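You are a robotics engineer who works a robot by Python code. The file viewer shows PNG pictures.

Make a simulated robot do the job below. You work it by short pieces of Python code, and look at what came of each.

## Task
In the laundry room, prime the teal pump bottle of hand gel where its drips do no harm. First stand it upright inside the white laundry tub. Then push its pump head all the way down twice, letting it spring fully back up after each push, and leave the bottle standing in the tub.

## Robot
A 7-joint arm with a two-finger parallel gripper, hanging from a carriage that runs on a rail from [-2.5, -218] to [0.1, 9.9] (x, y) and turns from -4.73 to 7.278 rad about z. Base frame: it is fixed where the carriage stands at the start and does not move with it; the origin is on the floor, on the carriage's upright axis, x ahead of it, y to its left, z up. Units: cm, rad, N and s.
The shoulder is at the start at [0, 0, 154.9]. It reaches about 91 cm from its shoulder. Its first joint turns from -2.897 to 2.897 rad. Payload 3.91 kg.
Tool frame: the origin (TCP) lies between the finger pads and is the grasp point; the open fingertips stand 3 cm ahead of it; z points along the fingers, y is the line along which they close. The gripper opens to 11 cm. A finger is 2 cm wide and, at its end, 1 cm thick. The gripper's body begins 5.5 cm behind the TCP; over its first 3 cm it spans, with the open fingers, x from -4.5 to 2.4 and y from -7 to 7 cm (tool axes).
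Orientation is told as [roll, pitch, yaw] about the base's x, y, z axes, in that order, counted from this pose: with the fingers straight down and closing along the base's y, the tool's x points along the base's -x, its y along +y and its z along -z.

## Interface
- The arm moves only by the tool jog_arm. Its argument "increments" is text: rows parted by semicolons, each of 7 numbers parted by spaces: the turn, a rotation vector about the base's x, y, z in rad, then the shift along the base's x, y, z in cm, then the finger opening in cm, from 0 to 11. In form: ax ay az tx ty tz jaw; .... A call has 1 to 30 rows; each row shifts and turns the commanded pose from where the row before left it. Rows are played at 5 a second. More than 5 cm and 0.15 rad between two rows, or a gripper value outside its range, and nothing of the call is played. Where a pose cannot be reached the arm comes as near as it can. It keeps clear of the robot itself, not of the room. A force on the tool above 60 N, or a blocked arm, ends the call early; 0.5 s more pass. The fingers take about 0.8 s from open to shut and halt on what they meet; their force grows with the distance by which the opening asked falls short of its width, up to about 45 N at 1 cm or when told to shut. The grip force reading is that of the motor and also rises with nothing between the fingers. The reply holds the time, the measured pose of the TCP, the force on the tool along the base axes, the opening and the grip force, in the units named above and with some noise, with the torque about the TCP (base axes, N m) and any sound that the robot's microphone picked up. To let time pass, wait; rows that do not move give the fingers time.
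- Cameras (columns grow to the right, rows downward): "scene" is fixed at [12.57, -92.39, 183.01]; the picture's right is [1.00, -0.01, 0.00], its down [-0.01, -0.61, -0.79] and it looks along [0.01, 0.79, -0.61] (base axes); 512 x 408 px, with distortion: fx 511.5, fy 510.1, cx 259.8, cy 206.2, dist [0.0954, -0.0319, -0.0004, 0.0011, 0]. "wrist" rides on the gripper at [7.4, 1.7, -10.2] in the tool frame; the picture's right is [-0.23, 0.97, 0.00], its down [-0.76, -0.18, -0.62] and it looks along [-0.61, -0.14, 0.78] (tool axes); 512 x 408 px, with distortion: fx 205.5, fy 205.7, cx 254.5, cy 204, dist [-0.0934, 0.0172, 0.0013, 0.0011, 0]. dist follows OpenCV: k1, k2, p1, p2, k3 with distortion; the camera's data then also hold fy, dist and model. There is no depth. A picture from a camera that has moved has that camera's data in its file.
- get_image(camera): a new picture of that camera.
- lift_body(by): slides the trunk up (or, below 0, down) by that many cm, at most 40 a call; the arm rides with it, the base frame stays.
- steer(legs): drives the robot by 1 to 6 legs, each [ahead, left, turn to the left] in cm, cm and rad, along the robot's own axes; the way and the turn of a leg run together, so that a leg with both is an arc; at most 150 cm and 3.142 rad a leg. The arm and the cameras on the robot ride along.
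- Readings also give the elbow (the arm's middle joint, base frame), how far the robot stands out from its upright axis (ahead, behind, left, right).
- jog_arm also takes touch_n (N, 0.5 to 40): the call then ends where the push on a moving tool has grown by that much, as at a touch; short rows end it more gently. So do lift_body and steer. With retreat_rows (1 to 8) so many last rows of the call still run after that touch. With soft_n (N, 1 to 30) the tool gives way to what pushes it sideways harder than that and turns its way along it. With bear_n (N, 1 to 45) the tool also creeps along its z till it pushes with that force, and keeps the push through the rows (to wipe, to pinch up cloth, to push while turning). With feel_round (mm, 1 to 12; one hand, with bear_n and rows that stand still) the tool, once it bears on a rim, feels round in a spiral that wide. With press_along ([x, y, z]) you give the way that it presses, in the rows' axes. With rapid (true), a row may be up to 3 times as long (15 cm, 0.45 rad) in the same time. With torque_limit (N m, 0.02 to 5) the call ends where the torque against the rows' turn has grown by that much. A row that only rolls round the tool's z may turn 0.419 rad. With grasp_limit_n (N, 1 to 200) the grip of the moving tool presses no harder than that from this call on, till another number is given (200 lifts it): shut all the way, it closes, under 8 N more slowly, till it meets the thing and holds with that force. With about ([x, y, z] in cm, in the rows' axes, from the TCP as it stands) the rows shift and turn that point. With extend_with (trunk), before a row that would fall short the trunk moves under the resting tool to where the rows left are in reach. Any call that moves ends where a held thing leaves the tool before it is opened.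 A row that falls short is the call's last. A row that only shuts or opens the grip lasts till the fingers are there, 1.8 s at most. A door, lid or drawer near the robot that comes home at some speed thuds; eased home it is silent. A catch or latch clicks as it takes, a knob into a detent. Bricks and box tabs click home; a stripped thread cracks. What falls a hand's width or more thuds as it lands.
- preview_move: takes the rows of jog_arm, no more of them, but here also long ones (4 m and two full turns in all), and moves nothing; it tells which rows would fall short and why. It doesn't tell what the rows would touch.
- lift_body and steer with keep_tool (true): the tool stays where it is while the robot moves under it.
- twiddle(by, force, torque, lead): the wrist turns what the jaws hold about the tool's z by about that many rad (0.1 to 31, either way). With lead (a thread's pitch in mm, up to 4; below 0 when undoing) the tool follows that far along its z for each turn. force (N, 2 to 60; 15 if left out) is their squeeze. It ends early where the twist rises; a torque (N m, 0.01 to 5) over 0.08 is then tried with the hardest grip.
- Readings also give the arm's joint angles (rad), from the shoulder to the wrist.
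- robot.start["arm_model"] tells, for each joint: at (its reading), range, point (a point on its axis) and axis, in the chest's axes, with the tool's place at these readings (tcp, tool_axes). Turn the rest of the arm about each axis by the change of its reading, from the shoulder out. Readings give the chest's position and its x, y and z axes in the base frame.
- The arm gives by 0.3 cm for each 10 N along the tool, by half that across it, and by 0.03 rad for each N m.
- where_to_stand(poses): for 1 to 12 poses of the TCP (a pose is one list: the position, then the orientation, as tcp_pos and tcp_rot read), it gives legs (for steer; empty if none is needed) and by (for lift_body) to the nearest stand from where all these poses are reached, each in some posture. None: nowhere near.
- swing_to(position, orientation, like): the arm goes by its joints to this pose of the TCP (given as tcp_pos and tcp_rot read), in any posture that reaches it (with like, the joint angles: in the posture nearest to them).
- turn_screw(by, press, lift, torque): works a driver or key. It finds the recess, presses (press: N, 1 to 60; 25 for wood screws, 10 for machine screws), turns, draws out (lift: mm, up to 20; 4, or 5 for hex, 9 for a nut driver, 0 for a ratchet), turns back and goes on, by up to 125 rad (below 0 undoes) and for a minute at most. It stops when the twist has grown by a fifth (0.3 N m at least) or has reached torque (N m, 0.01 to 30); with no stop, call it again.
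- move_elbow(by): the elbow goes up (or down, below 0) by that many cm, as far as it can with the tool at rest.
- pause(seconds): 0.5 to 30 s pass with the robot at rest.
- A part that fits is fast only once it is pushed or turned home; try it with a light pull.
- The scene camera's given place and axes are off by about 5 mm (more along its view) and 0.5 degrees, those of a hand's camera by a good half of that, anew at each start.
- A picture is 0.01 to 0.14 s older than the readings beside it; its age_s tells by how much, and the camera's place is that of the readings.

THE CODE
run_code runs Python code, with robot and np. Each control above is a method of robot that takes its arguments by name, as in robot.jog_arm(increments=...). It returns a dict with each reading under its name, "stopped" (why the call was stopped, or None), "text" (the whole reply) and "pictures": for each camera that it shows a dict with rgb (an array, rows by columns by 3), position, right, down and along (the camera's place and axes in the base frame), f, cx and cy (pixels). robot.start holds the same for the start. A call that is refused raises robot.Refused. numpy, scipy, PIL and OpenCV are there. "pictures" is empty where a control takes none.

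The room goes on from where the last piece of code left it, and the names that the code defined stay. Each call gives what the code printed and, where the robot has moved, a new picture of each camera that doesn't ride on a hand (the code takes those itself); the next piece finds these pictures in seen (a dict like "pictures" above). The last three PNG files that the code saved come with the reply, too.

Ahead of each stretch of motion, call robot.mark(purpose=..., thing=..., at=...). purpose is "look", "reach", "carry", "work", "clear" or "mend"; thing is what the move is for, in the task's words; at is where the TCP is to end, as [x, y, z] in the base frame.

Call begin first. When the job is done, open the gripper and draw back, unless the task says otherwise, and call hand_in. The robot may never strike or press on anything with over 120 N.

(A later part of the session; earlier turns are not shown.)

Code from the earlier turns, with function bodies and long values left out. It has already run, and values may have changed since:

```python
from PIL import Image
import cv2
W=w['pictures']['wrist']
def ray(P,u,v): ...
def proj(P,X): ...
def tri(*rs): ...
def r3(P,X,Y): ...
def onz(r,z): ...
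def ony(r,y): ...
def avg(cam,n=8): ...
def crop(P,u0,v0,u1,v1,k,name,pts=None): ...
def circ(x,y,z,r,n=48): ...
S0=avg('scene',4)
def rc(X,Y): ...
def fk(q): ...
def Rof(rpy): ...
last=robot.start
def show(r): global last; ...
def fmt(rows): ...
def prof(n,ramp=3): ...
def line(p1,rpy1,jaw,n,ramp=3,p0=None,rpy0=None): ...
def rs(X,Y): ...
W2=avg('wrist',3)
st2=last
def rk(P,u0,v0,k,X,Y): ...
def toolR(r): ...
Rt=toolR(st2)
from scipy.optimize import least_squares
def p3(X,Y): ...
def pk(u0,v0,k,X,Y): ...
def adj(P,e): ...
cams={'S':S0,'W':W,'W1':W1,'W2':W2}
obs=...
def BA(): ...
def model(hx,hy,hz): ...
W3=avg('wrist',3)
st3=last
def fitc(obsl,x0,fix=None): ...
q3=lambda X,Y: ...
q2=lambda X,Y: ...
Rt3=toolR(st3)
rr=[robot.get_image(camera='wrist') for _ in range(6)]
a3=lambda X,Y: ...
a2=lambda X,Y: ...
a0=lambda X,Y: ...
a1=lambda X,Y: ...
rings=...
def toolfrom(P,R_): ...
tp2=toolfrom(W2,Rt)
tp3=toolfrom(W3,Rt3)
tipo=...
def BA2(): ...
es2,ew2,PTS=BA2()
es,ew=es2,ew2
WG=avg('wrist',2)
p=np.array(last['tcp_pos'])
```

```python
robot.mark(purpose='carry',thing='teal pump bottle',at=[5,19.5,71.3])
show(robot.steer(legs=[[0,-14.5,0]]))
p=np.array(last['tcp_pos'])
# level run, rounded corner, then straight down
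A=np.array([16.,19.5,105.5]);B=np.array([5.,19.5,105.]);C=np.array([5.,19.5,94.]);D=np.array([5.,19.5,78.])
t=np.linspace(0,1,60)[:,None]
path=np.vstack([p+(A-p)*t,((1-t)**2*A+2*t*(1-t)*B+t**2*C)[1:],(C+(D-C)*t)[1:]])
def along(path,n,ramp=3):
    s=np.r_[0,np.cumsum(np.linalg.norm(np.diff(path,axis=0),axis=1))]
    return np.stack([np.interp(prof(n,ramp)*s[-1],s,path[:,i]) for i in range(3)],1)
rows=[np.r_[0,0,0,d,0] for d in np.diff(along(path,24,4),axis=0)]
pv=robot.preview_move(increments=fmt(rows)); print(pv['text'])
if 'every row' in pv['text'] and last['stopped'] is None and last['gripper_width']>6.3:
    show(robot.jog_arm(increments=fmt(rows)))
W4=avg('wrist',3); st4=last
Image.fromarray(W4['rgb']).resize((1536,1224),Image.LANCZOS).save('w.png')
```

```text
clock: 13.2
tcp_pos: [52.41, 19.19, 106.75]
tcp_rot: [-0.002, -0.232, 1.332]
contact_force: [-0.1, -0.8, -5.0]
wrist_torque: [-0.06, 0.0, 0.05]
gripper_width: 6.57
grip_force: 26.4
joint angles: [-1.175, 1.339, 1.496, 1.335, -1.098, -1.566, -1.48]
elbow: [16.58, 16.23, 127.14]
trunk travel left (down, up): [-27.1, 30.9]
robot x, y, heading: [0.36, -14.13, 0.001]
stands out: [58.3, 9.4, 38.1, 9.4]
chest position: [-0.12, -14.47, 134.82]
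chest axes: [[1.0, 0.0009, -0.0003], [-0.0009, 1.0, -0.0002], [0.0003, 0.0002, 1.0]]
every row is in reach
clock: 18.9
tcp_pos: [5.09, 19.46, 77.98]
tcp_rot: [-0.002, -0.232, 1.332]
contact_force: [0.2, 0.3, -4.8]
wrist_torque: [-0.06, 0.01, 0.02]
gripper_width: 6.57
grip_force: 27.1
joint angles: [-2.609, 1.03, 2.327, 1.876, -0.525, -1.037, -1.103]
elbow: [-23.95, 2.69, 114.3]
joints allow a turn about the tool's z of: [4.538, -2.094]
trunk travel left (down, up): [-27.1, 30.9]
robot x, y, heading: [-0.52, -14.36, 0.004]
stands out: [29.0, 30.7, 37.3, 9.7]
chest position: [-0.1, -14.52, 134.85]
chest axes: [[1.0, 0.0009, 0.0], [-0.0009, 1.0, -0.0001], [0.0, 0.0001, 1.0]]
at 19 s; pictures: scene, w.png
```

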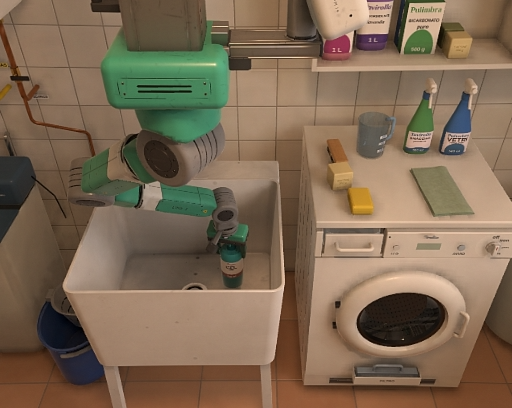

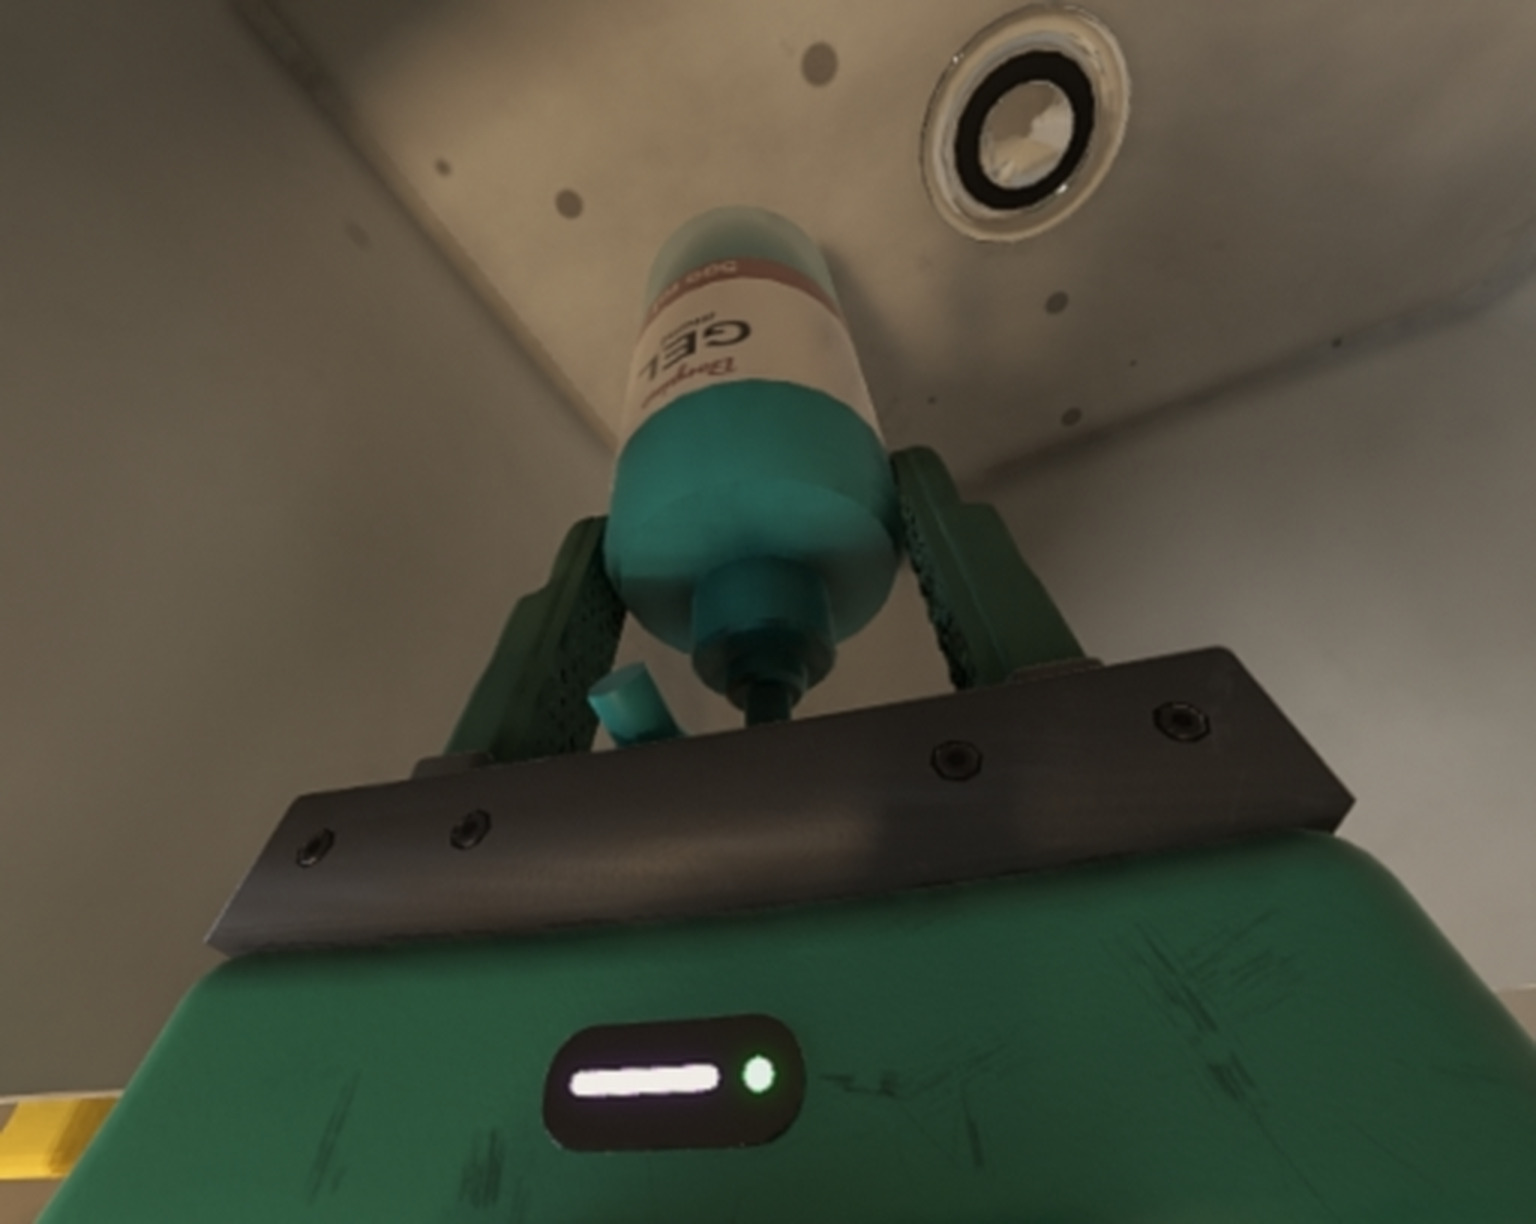

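```python
W4c=adj(W4,ew);Wc=adj(W,ew);Sc=adj(S0,es)
print('drain',tri(r3(W4c,1026,132),r3(Wc,499,187),r3(Sc,583,870)))
print('s1',tri(r3(W4c,819,64),r3(Wc,481,261)))
print('s2',tri(r3(W4c,568,203),r3(Wc,516,351)))
print('s3',tri(r3(W4c,1056,302),r3(Wc,562,163),r3(Sc,586,821)))
print('s4',tri(r3(W4c,1071,416),r3(Sc,592,773)))
print('s5',tri(r3(W4c,932,400),r3(Sc,655,804)))
```

```text
drain (array([-7.63, 22.54, 56.01]), [0.48, 0.22, 0.36])
s1 (array([-0.59, 16.29, 55.11]), [0.12, 0.12])
s2 (array([11.28, 15.72, 55.35]), [0.11, 0.11])
s3 (array([-8.  , 31.  , 55.24]), [0.26, 0.11, 0.18])
s4 (array([-8.25, 40.24, 53.78]), [0.19, 0.19])
s5 (array([-0.29, 33.16, 55.85]), [0.09, 0.09])
at 19 s; pictures: none, as the robot has not moved
```

```python
robot.mark(purpose='carry',thing='teal pump bottle',at=[5,19.5,70.1])
rows=[[0,0,0,0,0,-d,0] for d in [2.05]*3+[.35,.25]+[.15]*19]
show(robot.jog_arm(increments=fmt(rows),touch_n=4))
W5=avg('wrist',3); st5=last
crop(W5,130,60,400,300,4,'w.png')
```

```text
clock: 24.3
tcp_pos: [5.14, 19.47, 69.9]
tcp_rot: [-0.002, -0.232, 1.332]
contact_force: [-0.7, 0.0, -1.9]
wrist_torque: [-0.16, 0.01, -0.06]
gripper_width: 6.57
grip_force: 26.8
joint angles: [-2.562, 0.899, 2.365, 1.611, -0.463, -0.883, -1.079]
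elbow: [-20.53, 2.3, 110.65]
joints allow a turn about the tool's z of: [4.538, -2.269]
trunk travel left (down, up): [-27.1, 30.9]
robot x, y, heading: [-0.51, -14.36, 0.004]
stands out: [29.0, 27.6, 37.2, 9.8]
chest position: [-0.09, -14.67, 134.85]
chest axes: [[1.0, 0.0009, 0.0], [-0.0009, 1.0, -0.0002], [0.0, 0.0002, 1.0]]
stopped in row 15: the force on the tool changed by as much as was asked; the commanded pose now lies on the row's line, as far along as the tool got
at 24 s; pictures: scene, w.png
```

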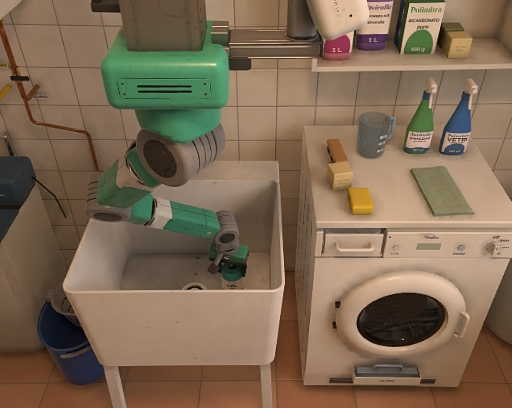

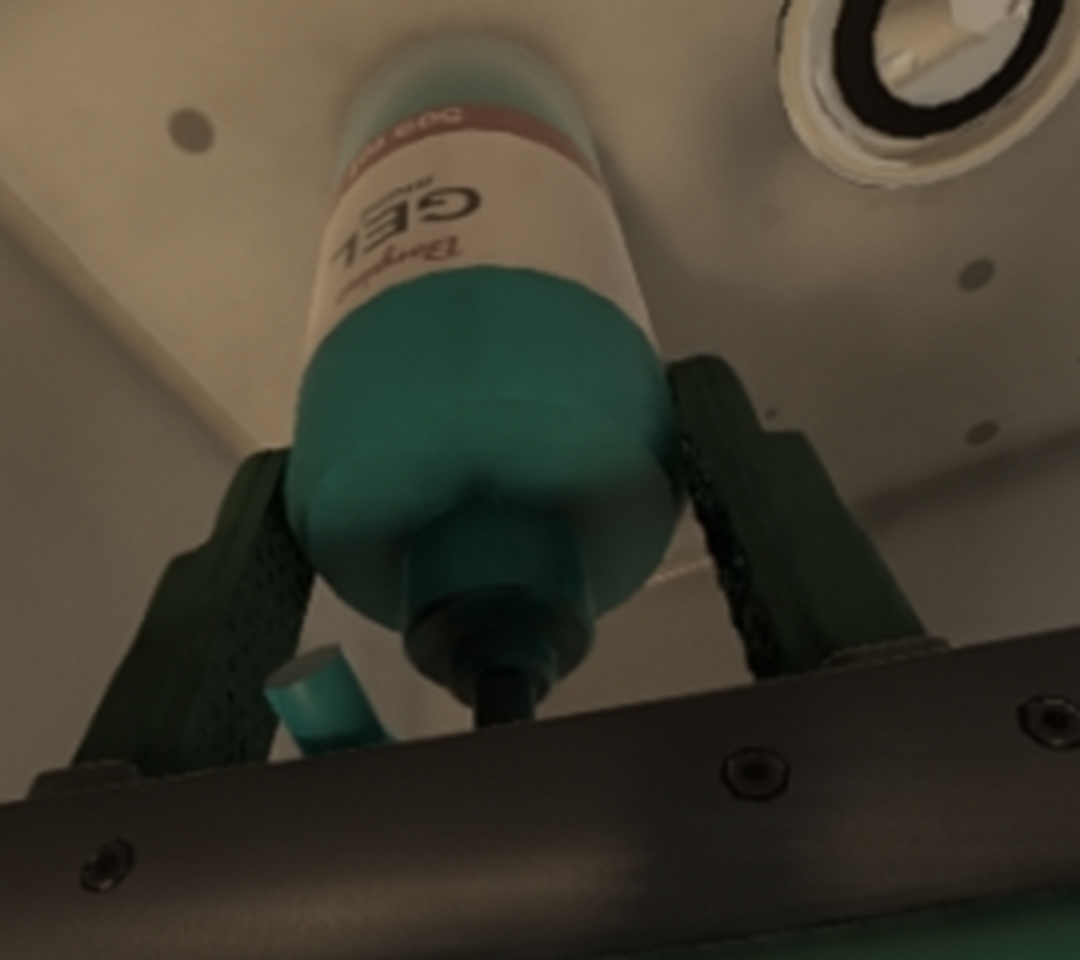

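```python
robot.mark(purpose='clear',thing='teal pump bottle',at=[5.15,20.0,79.5])
rv=(Rof([0,0,1.332])*Rof([-0.002,-0.231,1.332]).inv()).as_rotvec()
rows=[[0,0,0,0,0,-.05,7.5],[0,0,0,0,0,0,8.8]]
for dz,f,j in ((.5,0,8.8),(1.6,.1,8.8),(2.3,.25,8.8),(2.4,.3,7.5),(1.9,.25,6),(.95,.1,5)):
    rows.append(np.r_[rv*f,.04*f,.53*f,dz,j])
rows+=[[0,0,0,0,0,0,3.5],[0,0,0,0,0,0,0]]
pv=robot.preview_move(increments=fmt(rows)); print(pv['text']); assert 'every row' in pv['text']
show(robot.jog_arm(increments=fmt(rows)))
W6=avg('wrist',4); S6=avg('scene',4); st6=last
def br(P,g=1.8):
    Q=dict(P);Q['rgb']=np.clip(P['rgb']*g,0,255).astype(np.uint8);return Q
m=np.vstack([circ(5.15,20,74.95,1.25,30),circ(5.15,20,66.7,3.34,60)])
crop(br(adj(W6,ew)),190,50,310,200,8,'w.png',m); crop(br(adj(S6,es),1.4),200,205,270,300,12,'s.png',m)
```

```text
every row is in reach
clock: 28.5
tcp_pos: [5.02, 20.02, 79.44]
tcp_rot: [-0.002, 0.001, 1.332]
contact_force: [-0.1, 0.0, 0.2]
mean force: [-0.21, -0.07, -0.02]
wrist_torque: [-0.03, -0.03, 0.02]
gripper_width: 0.0
grip_force: 0.6
joint angles: [-2.485, 1.08, 2.211, 1.799, -0.887, -1.15, -0.962]
elbow: [-22.06, 6.41, 116.03]
joints allow a turn about the tool's z of: [4.363, -2.443]
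trunk travel left (down, up): [-27.1, 30.9]
robot x, y, heading: [-0.52, -14.36, 0.004]
stands out: [29.0, 29.3, 39.6, 9.9]
chest position: [-0.09, -14.65, 134.85]
chest axes: [[1.0, 0.0009, 0.0], [-0.0009, 1.0, 0.0], [0.0, 0.0, 1.0]]
at 29 s; pictures: scene, w.png, s.png
```

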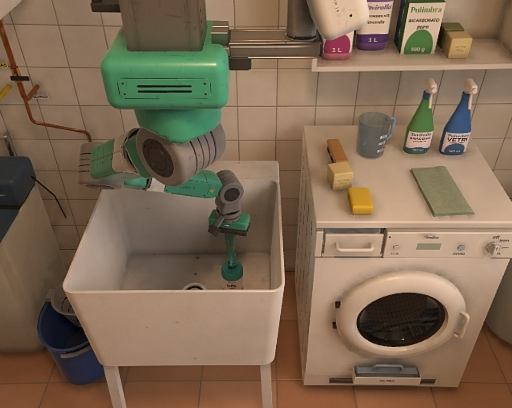

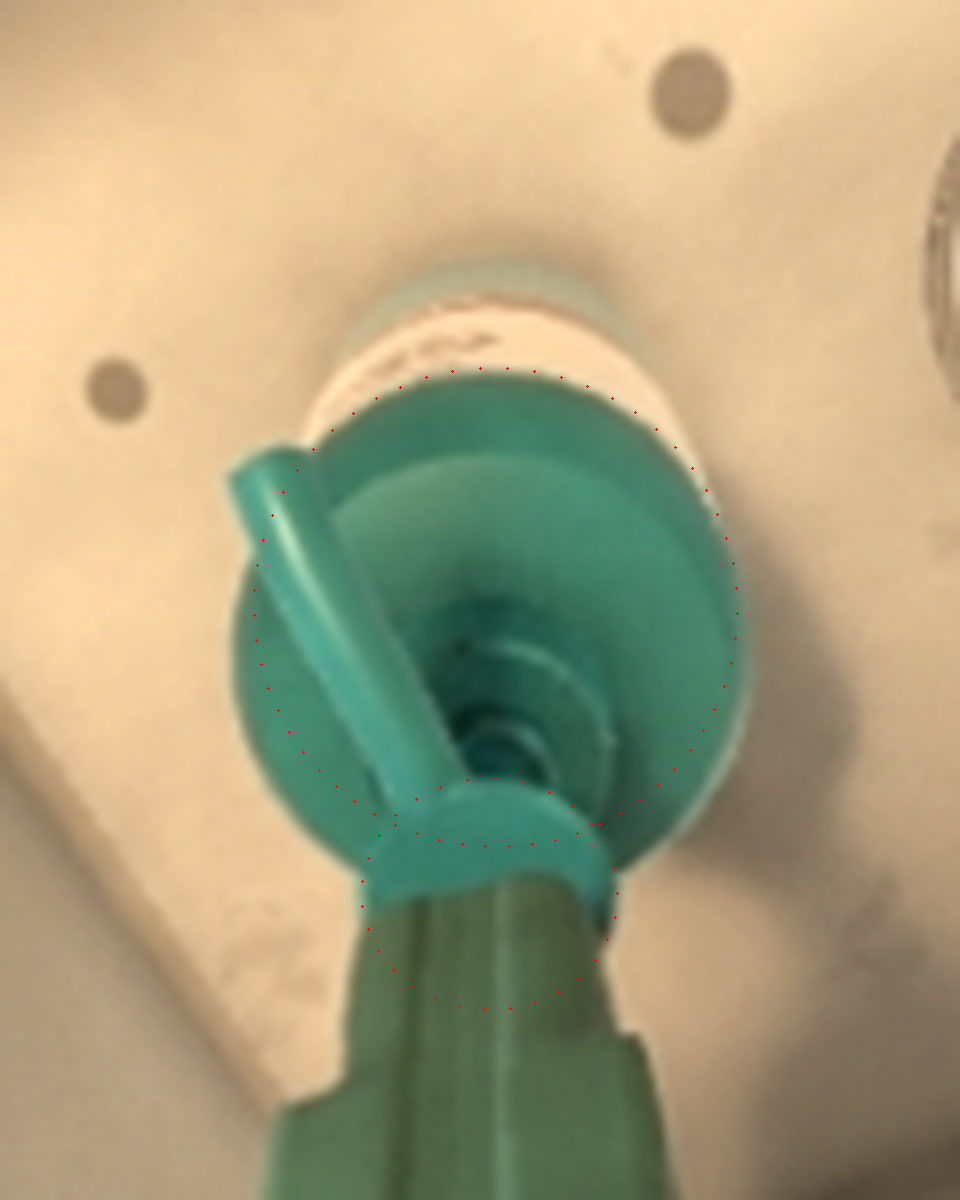

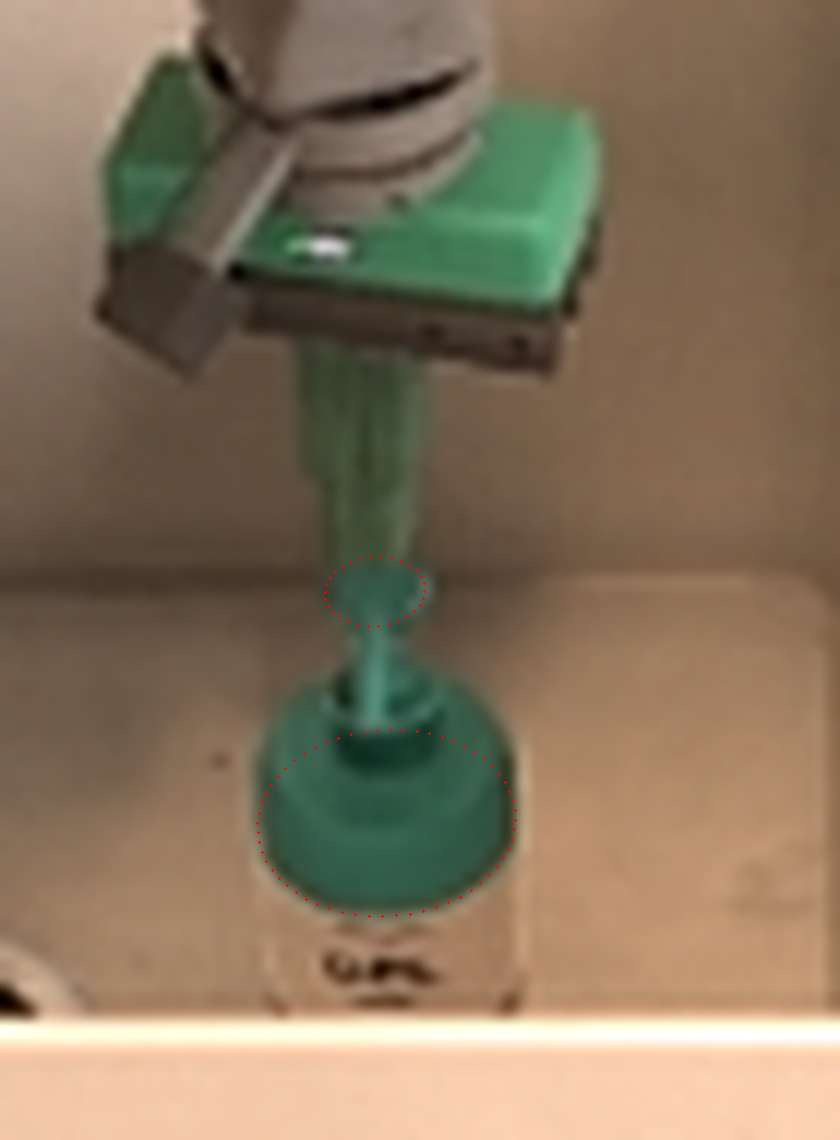

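```python
robot.mark(purpose='work',thing='pump head',at=[5.15,20.0,76.2])
rows=[[0,0,0,.04,0,-.42,0]]*3+[[0,0,0,0,0,-.25,0]]*5+[[0,0,0,0,0,-.15,0]]*14
show(robot.jog_arm(increments=fmt(rows),touch_n=36))
W7=avg('wrist',3); S7=avg('scene',3); st7=last
crop(br(adj(W7,ew)),190,50,310,200,8,'w.png',m); crop(br(adj(S7,es),1.4),200,205,270,300,12,'s.png',m)
print(W6['position'],W7['position'])
```

```text
clock: 33.0
tcp_pos: [5.3, 20.07, 76.87]
tcp_rot: [-0.002, 0.003, 1.33]
contact_force: [0.1, -2.2, 9.5]
wrist_torque: [-0.12, 0.04, 0.0]
gripper_width: 0.0
grip_force: 0.8
joint angles: [-2.468, 1.037, 2.227, 1.723, -0.867, -1.112, -0.941]
elbow: [-21.27, 6.08, 114.78]
joints allow a turn about the tool's z of: [4.363, -2.443]
trunk travel left (down, up): [-27.1, 30.9]
robot x, y, heading: [-0.51, -14.36, 0.002]
stands out: [29.0, 28.4, 39.6, 10.0]
chest position: [-0.09, -14.65, 134.82]
chest axes: [[1.0, 0.0009, 0.0], [-0.0009, 1.0, -0.0001], [0.0, 0.0001, 1.0]]
stopped in row 20: the force on the tool changed by as much as was asked; the commanded pose now lies on the row's line, as far along as the tool got
[ 1.81 13.4  89.66] [ 1.86 13.37 87.05]
at 33 s; pictures: scene, w.png, s.png
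```

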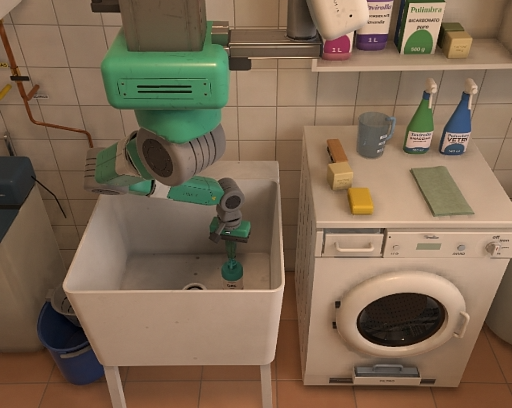

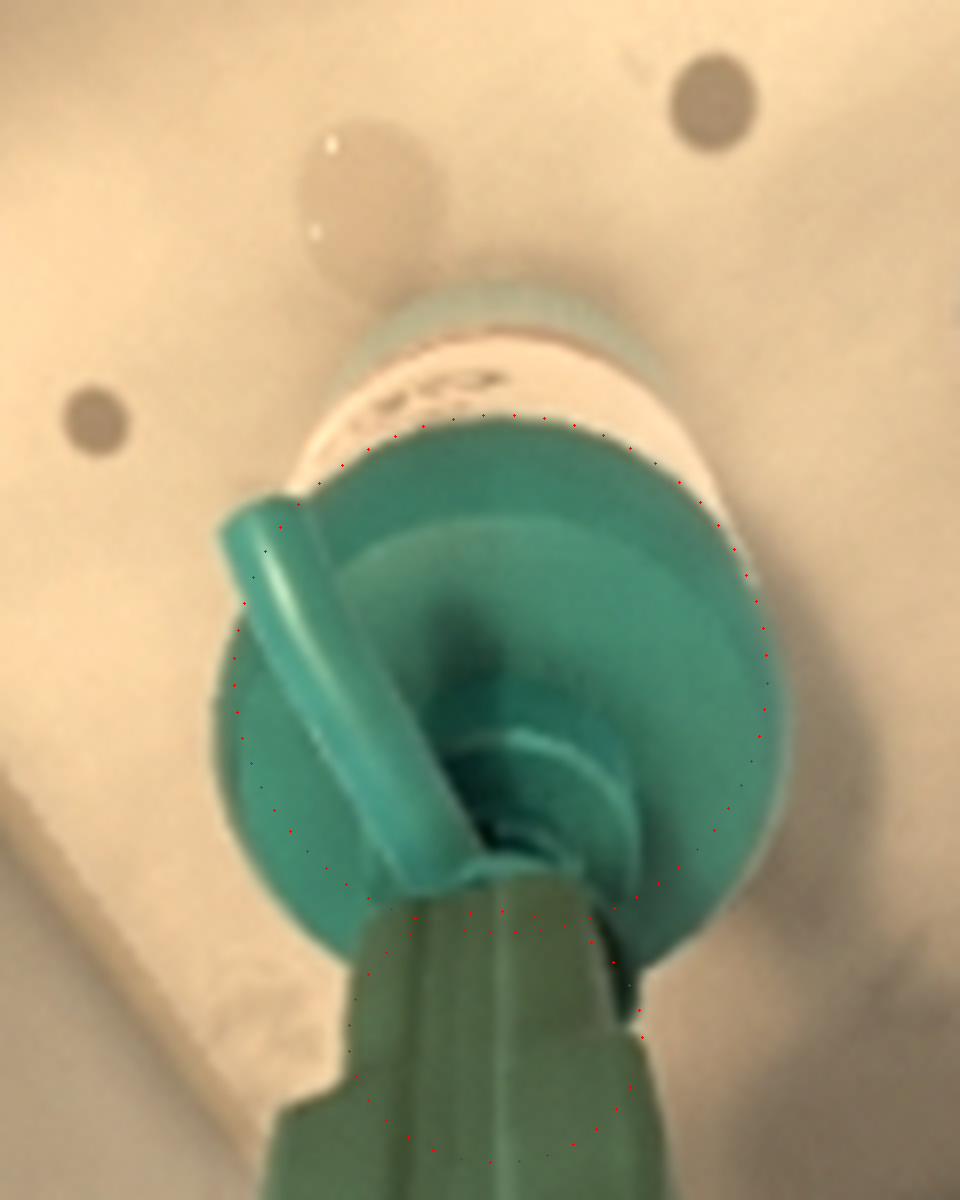

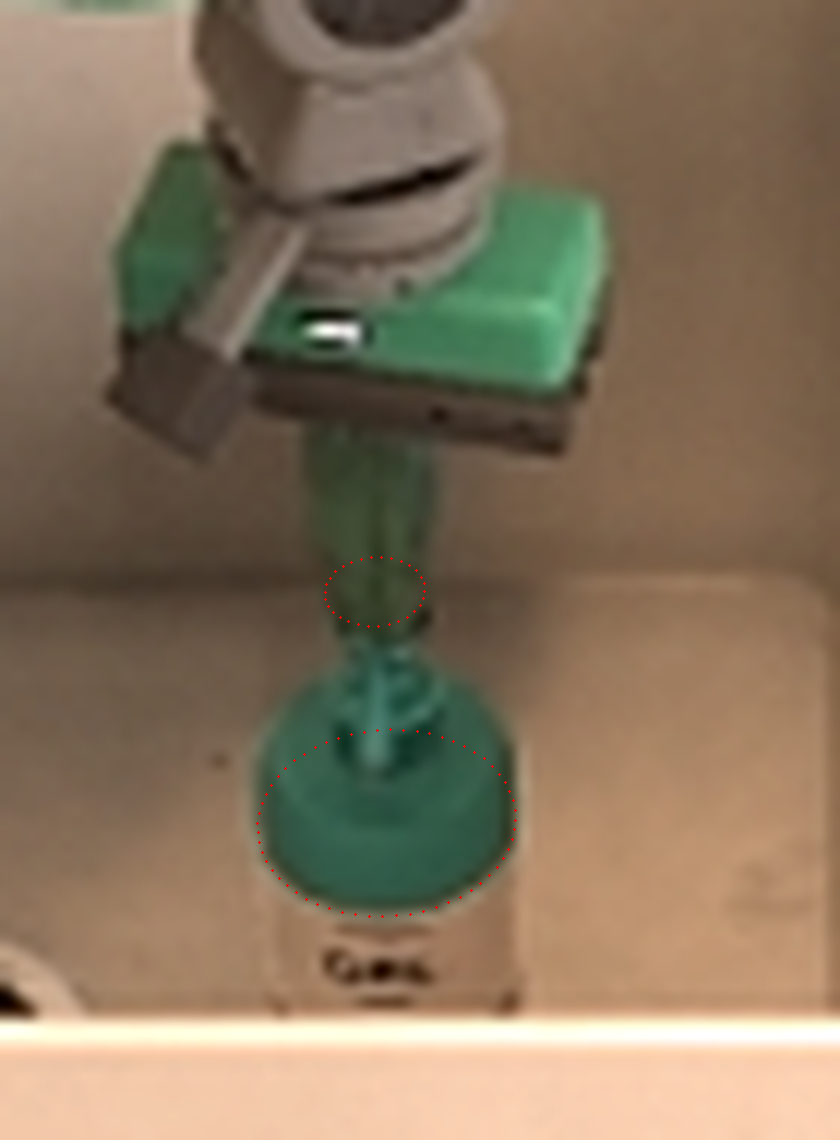

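```python
W6c=adj(W6,ew);W7c=adj(W7,ew)
for a,b,z in (((228,478),(218,532),73.6),((280,446),(275,494),73.4),((495,778),(505,857),74.95)):
    X=onz(rk(W6c,190,50,8,*a),z)
    ds=np.linspace(0,2.5,251); e=[np.linalg.norm(proj(W7c,X-[0,0,d])[0]-pk(190,50,8,*b)) for d in ds]
    print(X,ds[np.argmin(e)],min(e))
A_=np.hstack([br(P,1.6)['rgb'][245:280,220:245] for P in (S6,S7)])
Image.fromarray(A_).resize((50*24,35*24),Image.BICUBIC).save('s.png')
print(proj(Sc,[[5.15,15.8,74],[5.15,15.8,73]]))
# guide top in the close view
W3c=adj(W3,ew)
for n,(X,Y),r in (('guide bottom',(620,772),.78),('guide top',(622,815),.78),('stem foot',(622,835),.45),('stem hidden',(630,905),.45)):
    o,d=rk(W3c,130,60,5,X,Y); h=np.linalg.norm(PTS['head'][:2]-o[:2])-r; print(n,(o+d*h/np.linalg.norm(d[:2])).round(2))
```

```text
[ 5.62 15.67 73.6 ] 1.04 1.002032549346298
[ 5.09 15.68 73.4 ] 1.11 0.874416796021913
[ 4.52 18.91 74.95] 0.98 0.2997054143722687
[[230.41377245 265.97529322]
 [230.53905714 268.35992929]]
guide bottom [ 54.96  33.44 101.63]
guide top [ 54.97  33.44 102.17]
stem foot [ 55.12  33.73 102.21]
stem hidden [ 55.09  33.75 103.04]
at 33 s; pictures: s.png
```

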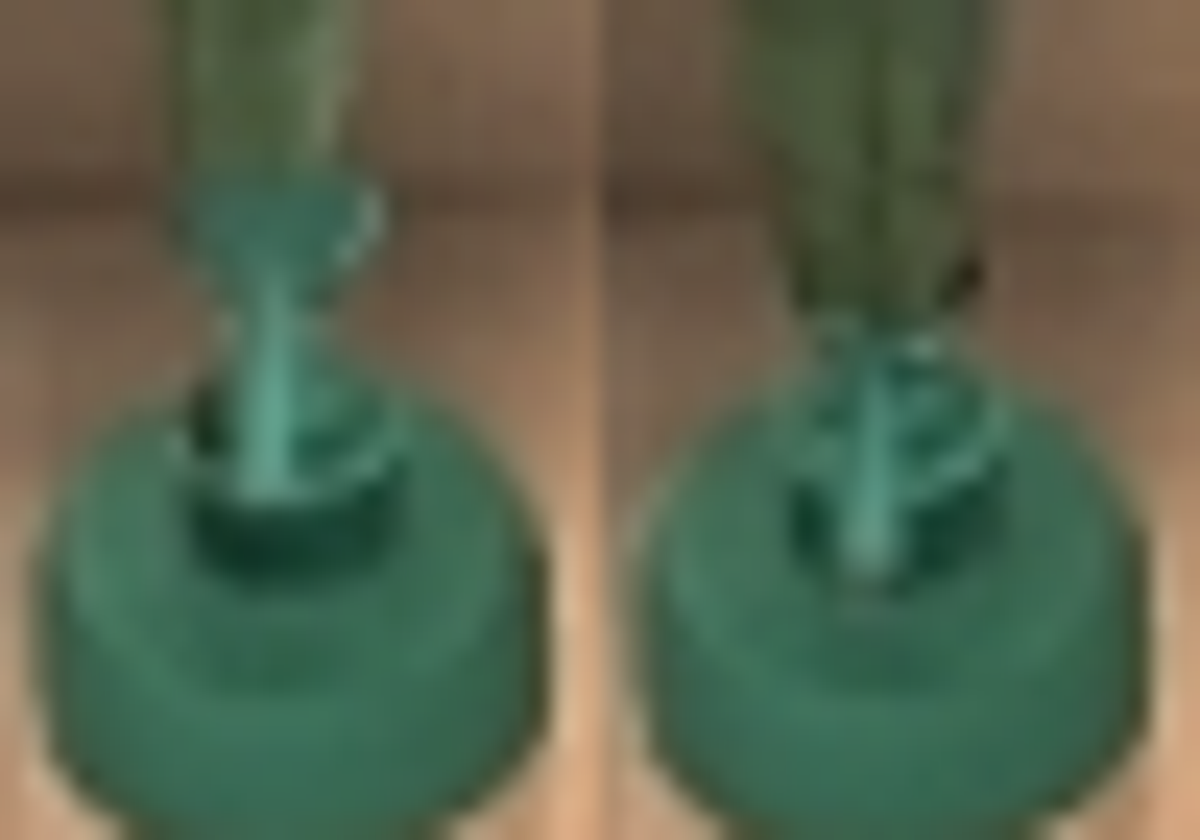

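```python
robot.mark(purpose='work',thing='pump head',at=[5.15,20.0,76.4])
show(robot.jog_arm(increments=fmt([[0,0,0,0,0,-d,0] for d in (.4,.4,.25,0,0,0)])))
W8=avg('wrist',3); st8=last; print(W8['position'])
crop(br(adj(W8,ew)),190,50,310,200,8,'w.png',m)
```

```text
clock: 34.5
tcp_pos: [5.24, 20.08, 76.59]
tcp_rot: [-0.003, 0.003, 1.331]
contact_force: [-1.0, -5.3, 33.9]
mean force: [-1.11, -5.73, 33.98]
wrist_torque: [-0.21, 0.05, 0.03]
gripper_width: 0.0
grip_force: 0.9
joint angles: [-2.464, 1.03, 2.227, 1.71, -0.867, -1.108, -0.935]
elbow: [-21.14, 6.13, 114.91]
joints allow a turn about the tool's z of: [4.189, -2.443]
trunk travel left (down, up): [-27.1, 30.9]
robot x, y, heading: [-0.52, -14.36, 0.004]
stands out: [29.0, 28.2, 39.7, 9.9]
chest position: [-0.09, -14.63, 134.86]
chest axes: [[1.0, 0.0009, -0.0001], [-0.0009, 1.0, 0.0003], [0.0001, -0.0003, 1.0]]
[ 1.8  13.4  86.85]
at 34 s; pictures: scene, w.png
```

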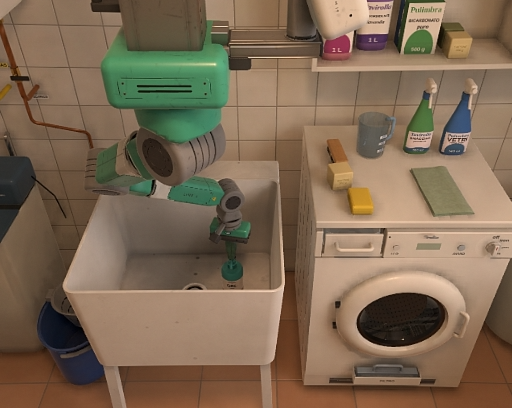

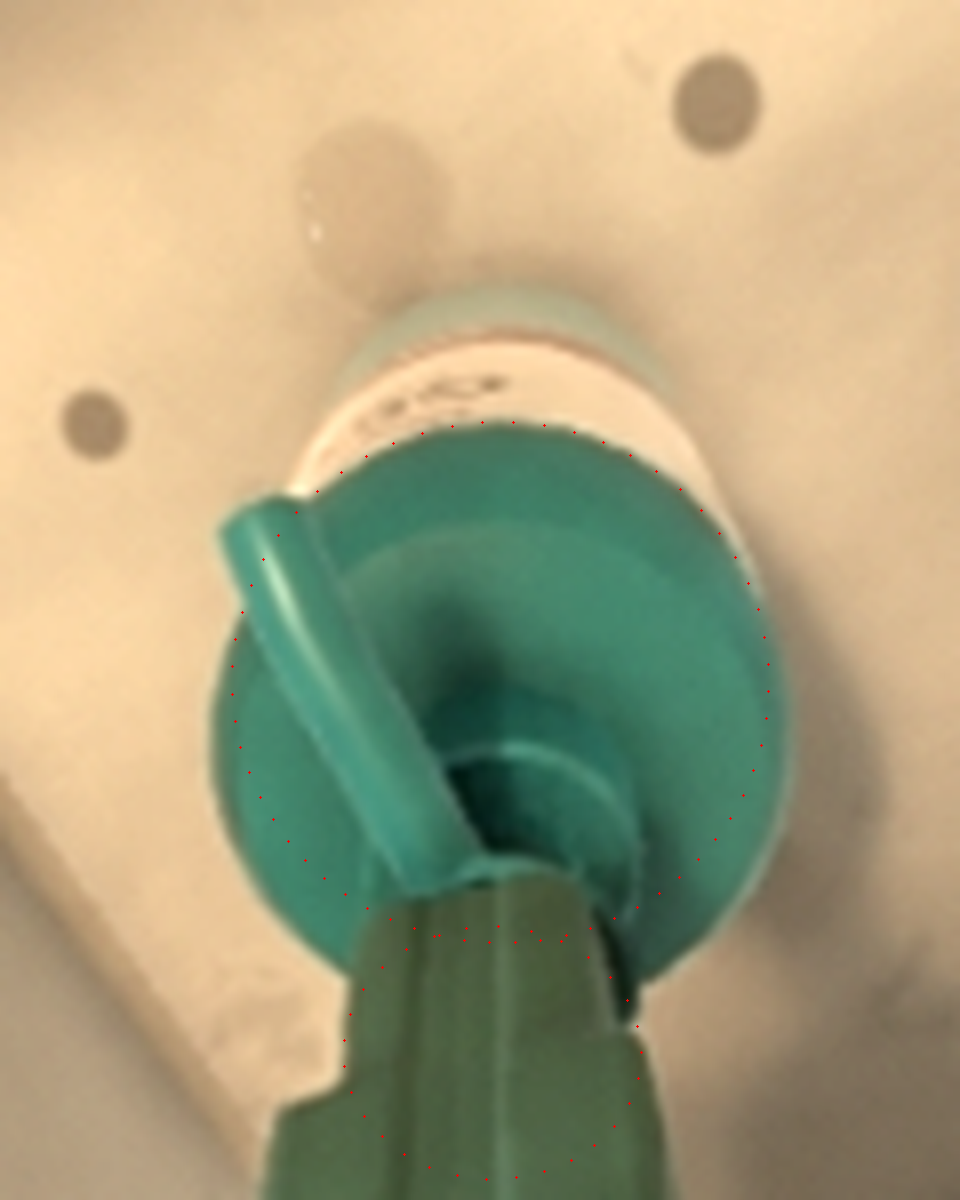

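```python
robot.mark(purpose='work',thing='pump head',at=[5.15,20.0,78.8])
show(robot.jog_arm(increments=fmt([[0,0,0,0,0,d,0] for d in (.6,.8,.8,.7,.4,0,0)])))
W9=avg('wrist',3); S9=avg('scene',3); st9=last
W9c=adj(W9,ew)
def depth(Pc):
    g=lambda P: P['rgb'].astype(np.float32)
    pts=np.array([[x,y,74.4] for x in np.linspace(4.3,6.2,20) for y in np.linspace(15.0,16.2,14)])
    def smp(P,X):
        uv=proj(P,X).astype(np.float32); v=cv2.remap(g(P),uv[:,0:1],uv[:,1:2],cv2.INTER_LINEAR)[:,0]; return v[:,0]/v.sum(1)
    ref=smp(W6c,pts); ds=np.linspace(-.6,2,131)
    return ds[np.argmin([np.mean((smp(Pc,pts-[0,0,d])-ref)**2) for d in ds])]
print('depth now',depth(W9c),'at stop',depth(adj(W8,ew)))
crop(br(W9c),190,50,310,200,8,'w.png',m)
Image.fromarray(np.hstack([br(P,1.6)['rgb'][245:280,220:245] for P in (S6,S9)])).resize((50*24,35*24),Image.BICUBIC).save('s.png')
```

```text
clock: 36.3
tcp_pos: [4.96, 20.11, 78.87]
tcp_rot: [-0.004, -0.001, 1.331]
contact_force: [-0.1, 0.2, -0.9]
mean force: [-0.19, -0.05, 0.15]
wrist_torque: [-0.01, 0.0, 0.01]
gripper_width: 0.0
grip_force: 0.7
joint angles: [-2.485, 1.065, 2.215, 1.784, -0.876, -1.145, -0.955]
elbow: [-22.11, 6.27, 115.79]
joints allow a turn about the tool's z of: [4.363, -2.443]
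trunk travel left (down, up): [-27.1, 30.9]
robot x, y, heading: [-0.52, -14.36, 0.004]
stands out: [29.0, 29.1, 39.5, 9.9]
chest position: [-0.09, -14.65, 134.85]
chest axes: [[1.0, 0.0009, 0.0], [-0.0009, 1.0, 0.0], [0.0, 0.0, 1.0]]
depth now 0.5200000000000001 at stop 1.46
at 36 s; pictures: scene, w.png, s.png
```

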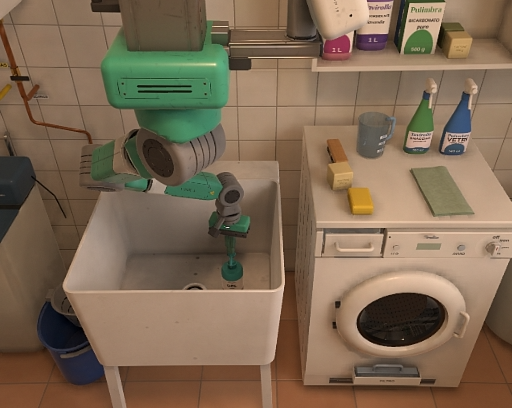

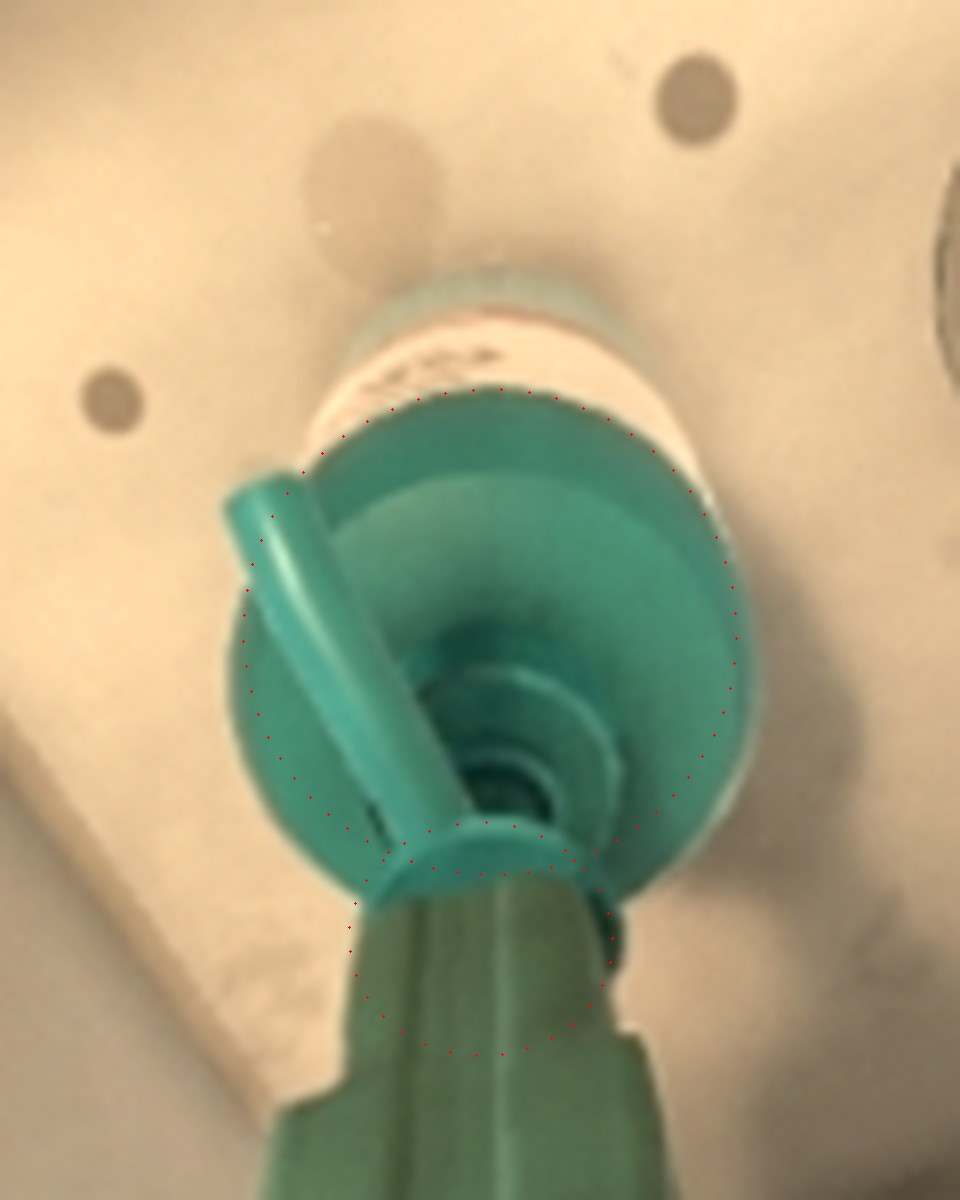

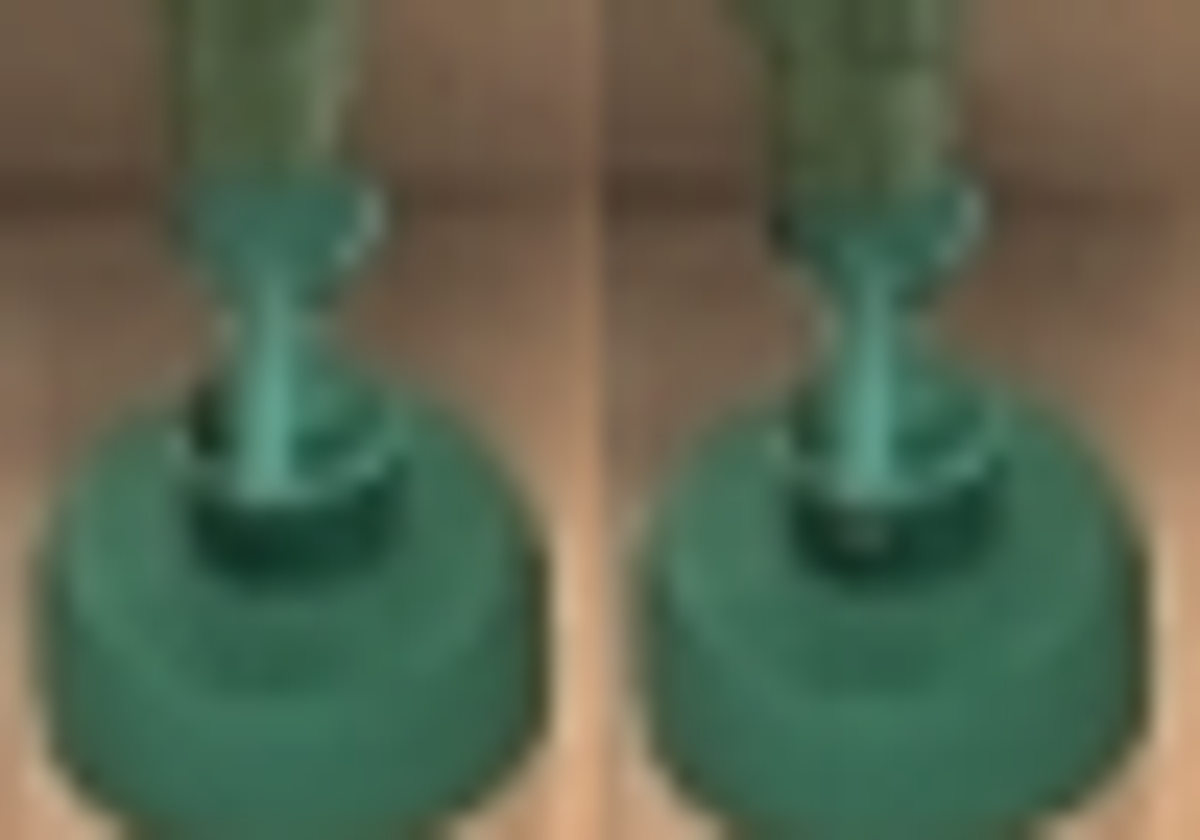

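```python
S10=avg('scene',4); W10=avg('wrist',3)
for P in (S6,S9,S10): print(P['rgb'][260:269,230:232,1].mean(1).round(), P['rgb'][251:258,234:236,1].mean(1).round())
for P in (W9,W10): print(P['rgb'][147:157,250:254,1].mean(1).round())
```

```text
[86. 91. 92. 92. 92. 85. 48. 36. 36.] [50. 56. 66. 68. 66. 56. 56.]
[84. 90. 92. 90. 92. 83. 52. 48. 34.] [50. 56. 64. 66. 64. 54. 54.]
[84. 89. 92. 90. 92. 83. 52. 48. 34.] [50. 56. 64. 66. 64. 54. 54.]
[25. 30. 30. 30. 42. 78. 84. 72. 61. 60.]
[25. 30. 31. 31. 43. 78. 85. 74. 62. 62.]
at 36 s; pictures: none, as the robot has not moved
```

```python
robot.mark(purpose='work',thing='pump head',at=[5.15,20.0,76.6])
show(robot.jog_arm(increments=fmt([[0,0,0,0,0,-d,0] for d in (.45,.5,.5,.5,.45,.4,.3,.2,0,0,0)])))
W11=avg('wrist',2); S11=avg('scene',2); print(W11['position'])
if last['mean force'][2]>26 and W11['position'][2]<86.97:
    robot.mark(purpose='clear',thing='teal pump bottle',at=[5.1,18,96])
    rows=[[0,0,0,0,0,d,0] for d in (.6,.8,.8,1.1)]+[[0,0,0,0,y,d,j] for y,d,j in ((0,2,3),(-.3,3.2,6),(-.5,3.8,9),(-.5,3.8,11),(-.5,2.9,11),(-.2,1.4,11))]
    pv=robot.preview_move(increments=fmt(rows)); print(pv['text']); assert 'every row' in pv['text']
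    show(robot.jog_arm(increments=fmt(rows)))
S12=avg('scene',3); W12=avg('wrist',2)
for P in (S6,S11,S12): print(P['rgb'][260:272,230:232,1].mean(1).round())
Image.fromarray(np.hstack([br(P,1.5)['rgb'][245:295,217:247] for P in (S6,S11,S12)])).resize((90*16,50*16),Image.BICUBIC).save('s.png')
Image.fromarray(W12['rgb']).resize((1024,816),Image.LANCZOS).save('w.png')
```

```text
clock: 38.6
tcp_pos: [5.35, 20.09, 76.56]
tcp_rot: [-0.003, 0.004, 1.329]
contact_force: [-2.1, -4.9, 31.7]
mean force: [-1.92, -5.29, 31.55]
wrist_torque: [-0.21, 0.06, -0.01]
gripper_width: 0.0
grip_force: 0.3
joint angles: [-2.47, 1.028, 2.227, 1.712, -0.864, -1.11, -0.934]
elbow: [-21.19, 6.09, 114.26]
joints allow a turn about the tool's z of: [4.189, -2.443]
trunk travel left (down, up): [-27.1, 30.9]
robot x, y, heading: [-0.52, -14.36, 0.004]
stands out: [29.0, 28.3, 39.7, 9.9]
chest position: [-0.1, -14.63, 134.86]
chest axes: [[1.0, 0.0009, -0.0002], [-0.0009, 1.0, 0.0003], [0.0002, -0.0003, 1.0]]
[ 1.85 13.34 86.97]
[86. 91. 92. 92. 92. 85. 48. 36. 36. 49. 63. 62.]
[52. 61. 66. 71. 76. 83. 84. 82. 80. 64. 62. 61.]
[52. 61. 65. 70. 77. 83. 84. 82. 79. 64. 62. 60.]
at 39 s; pictures: scene, s.png, w.png
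```

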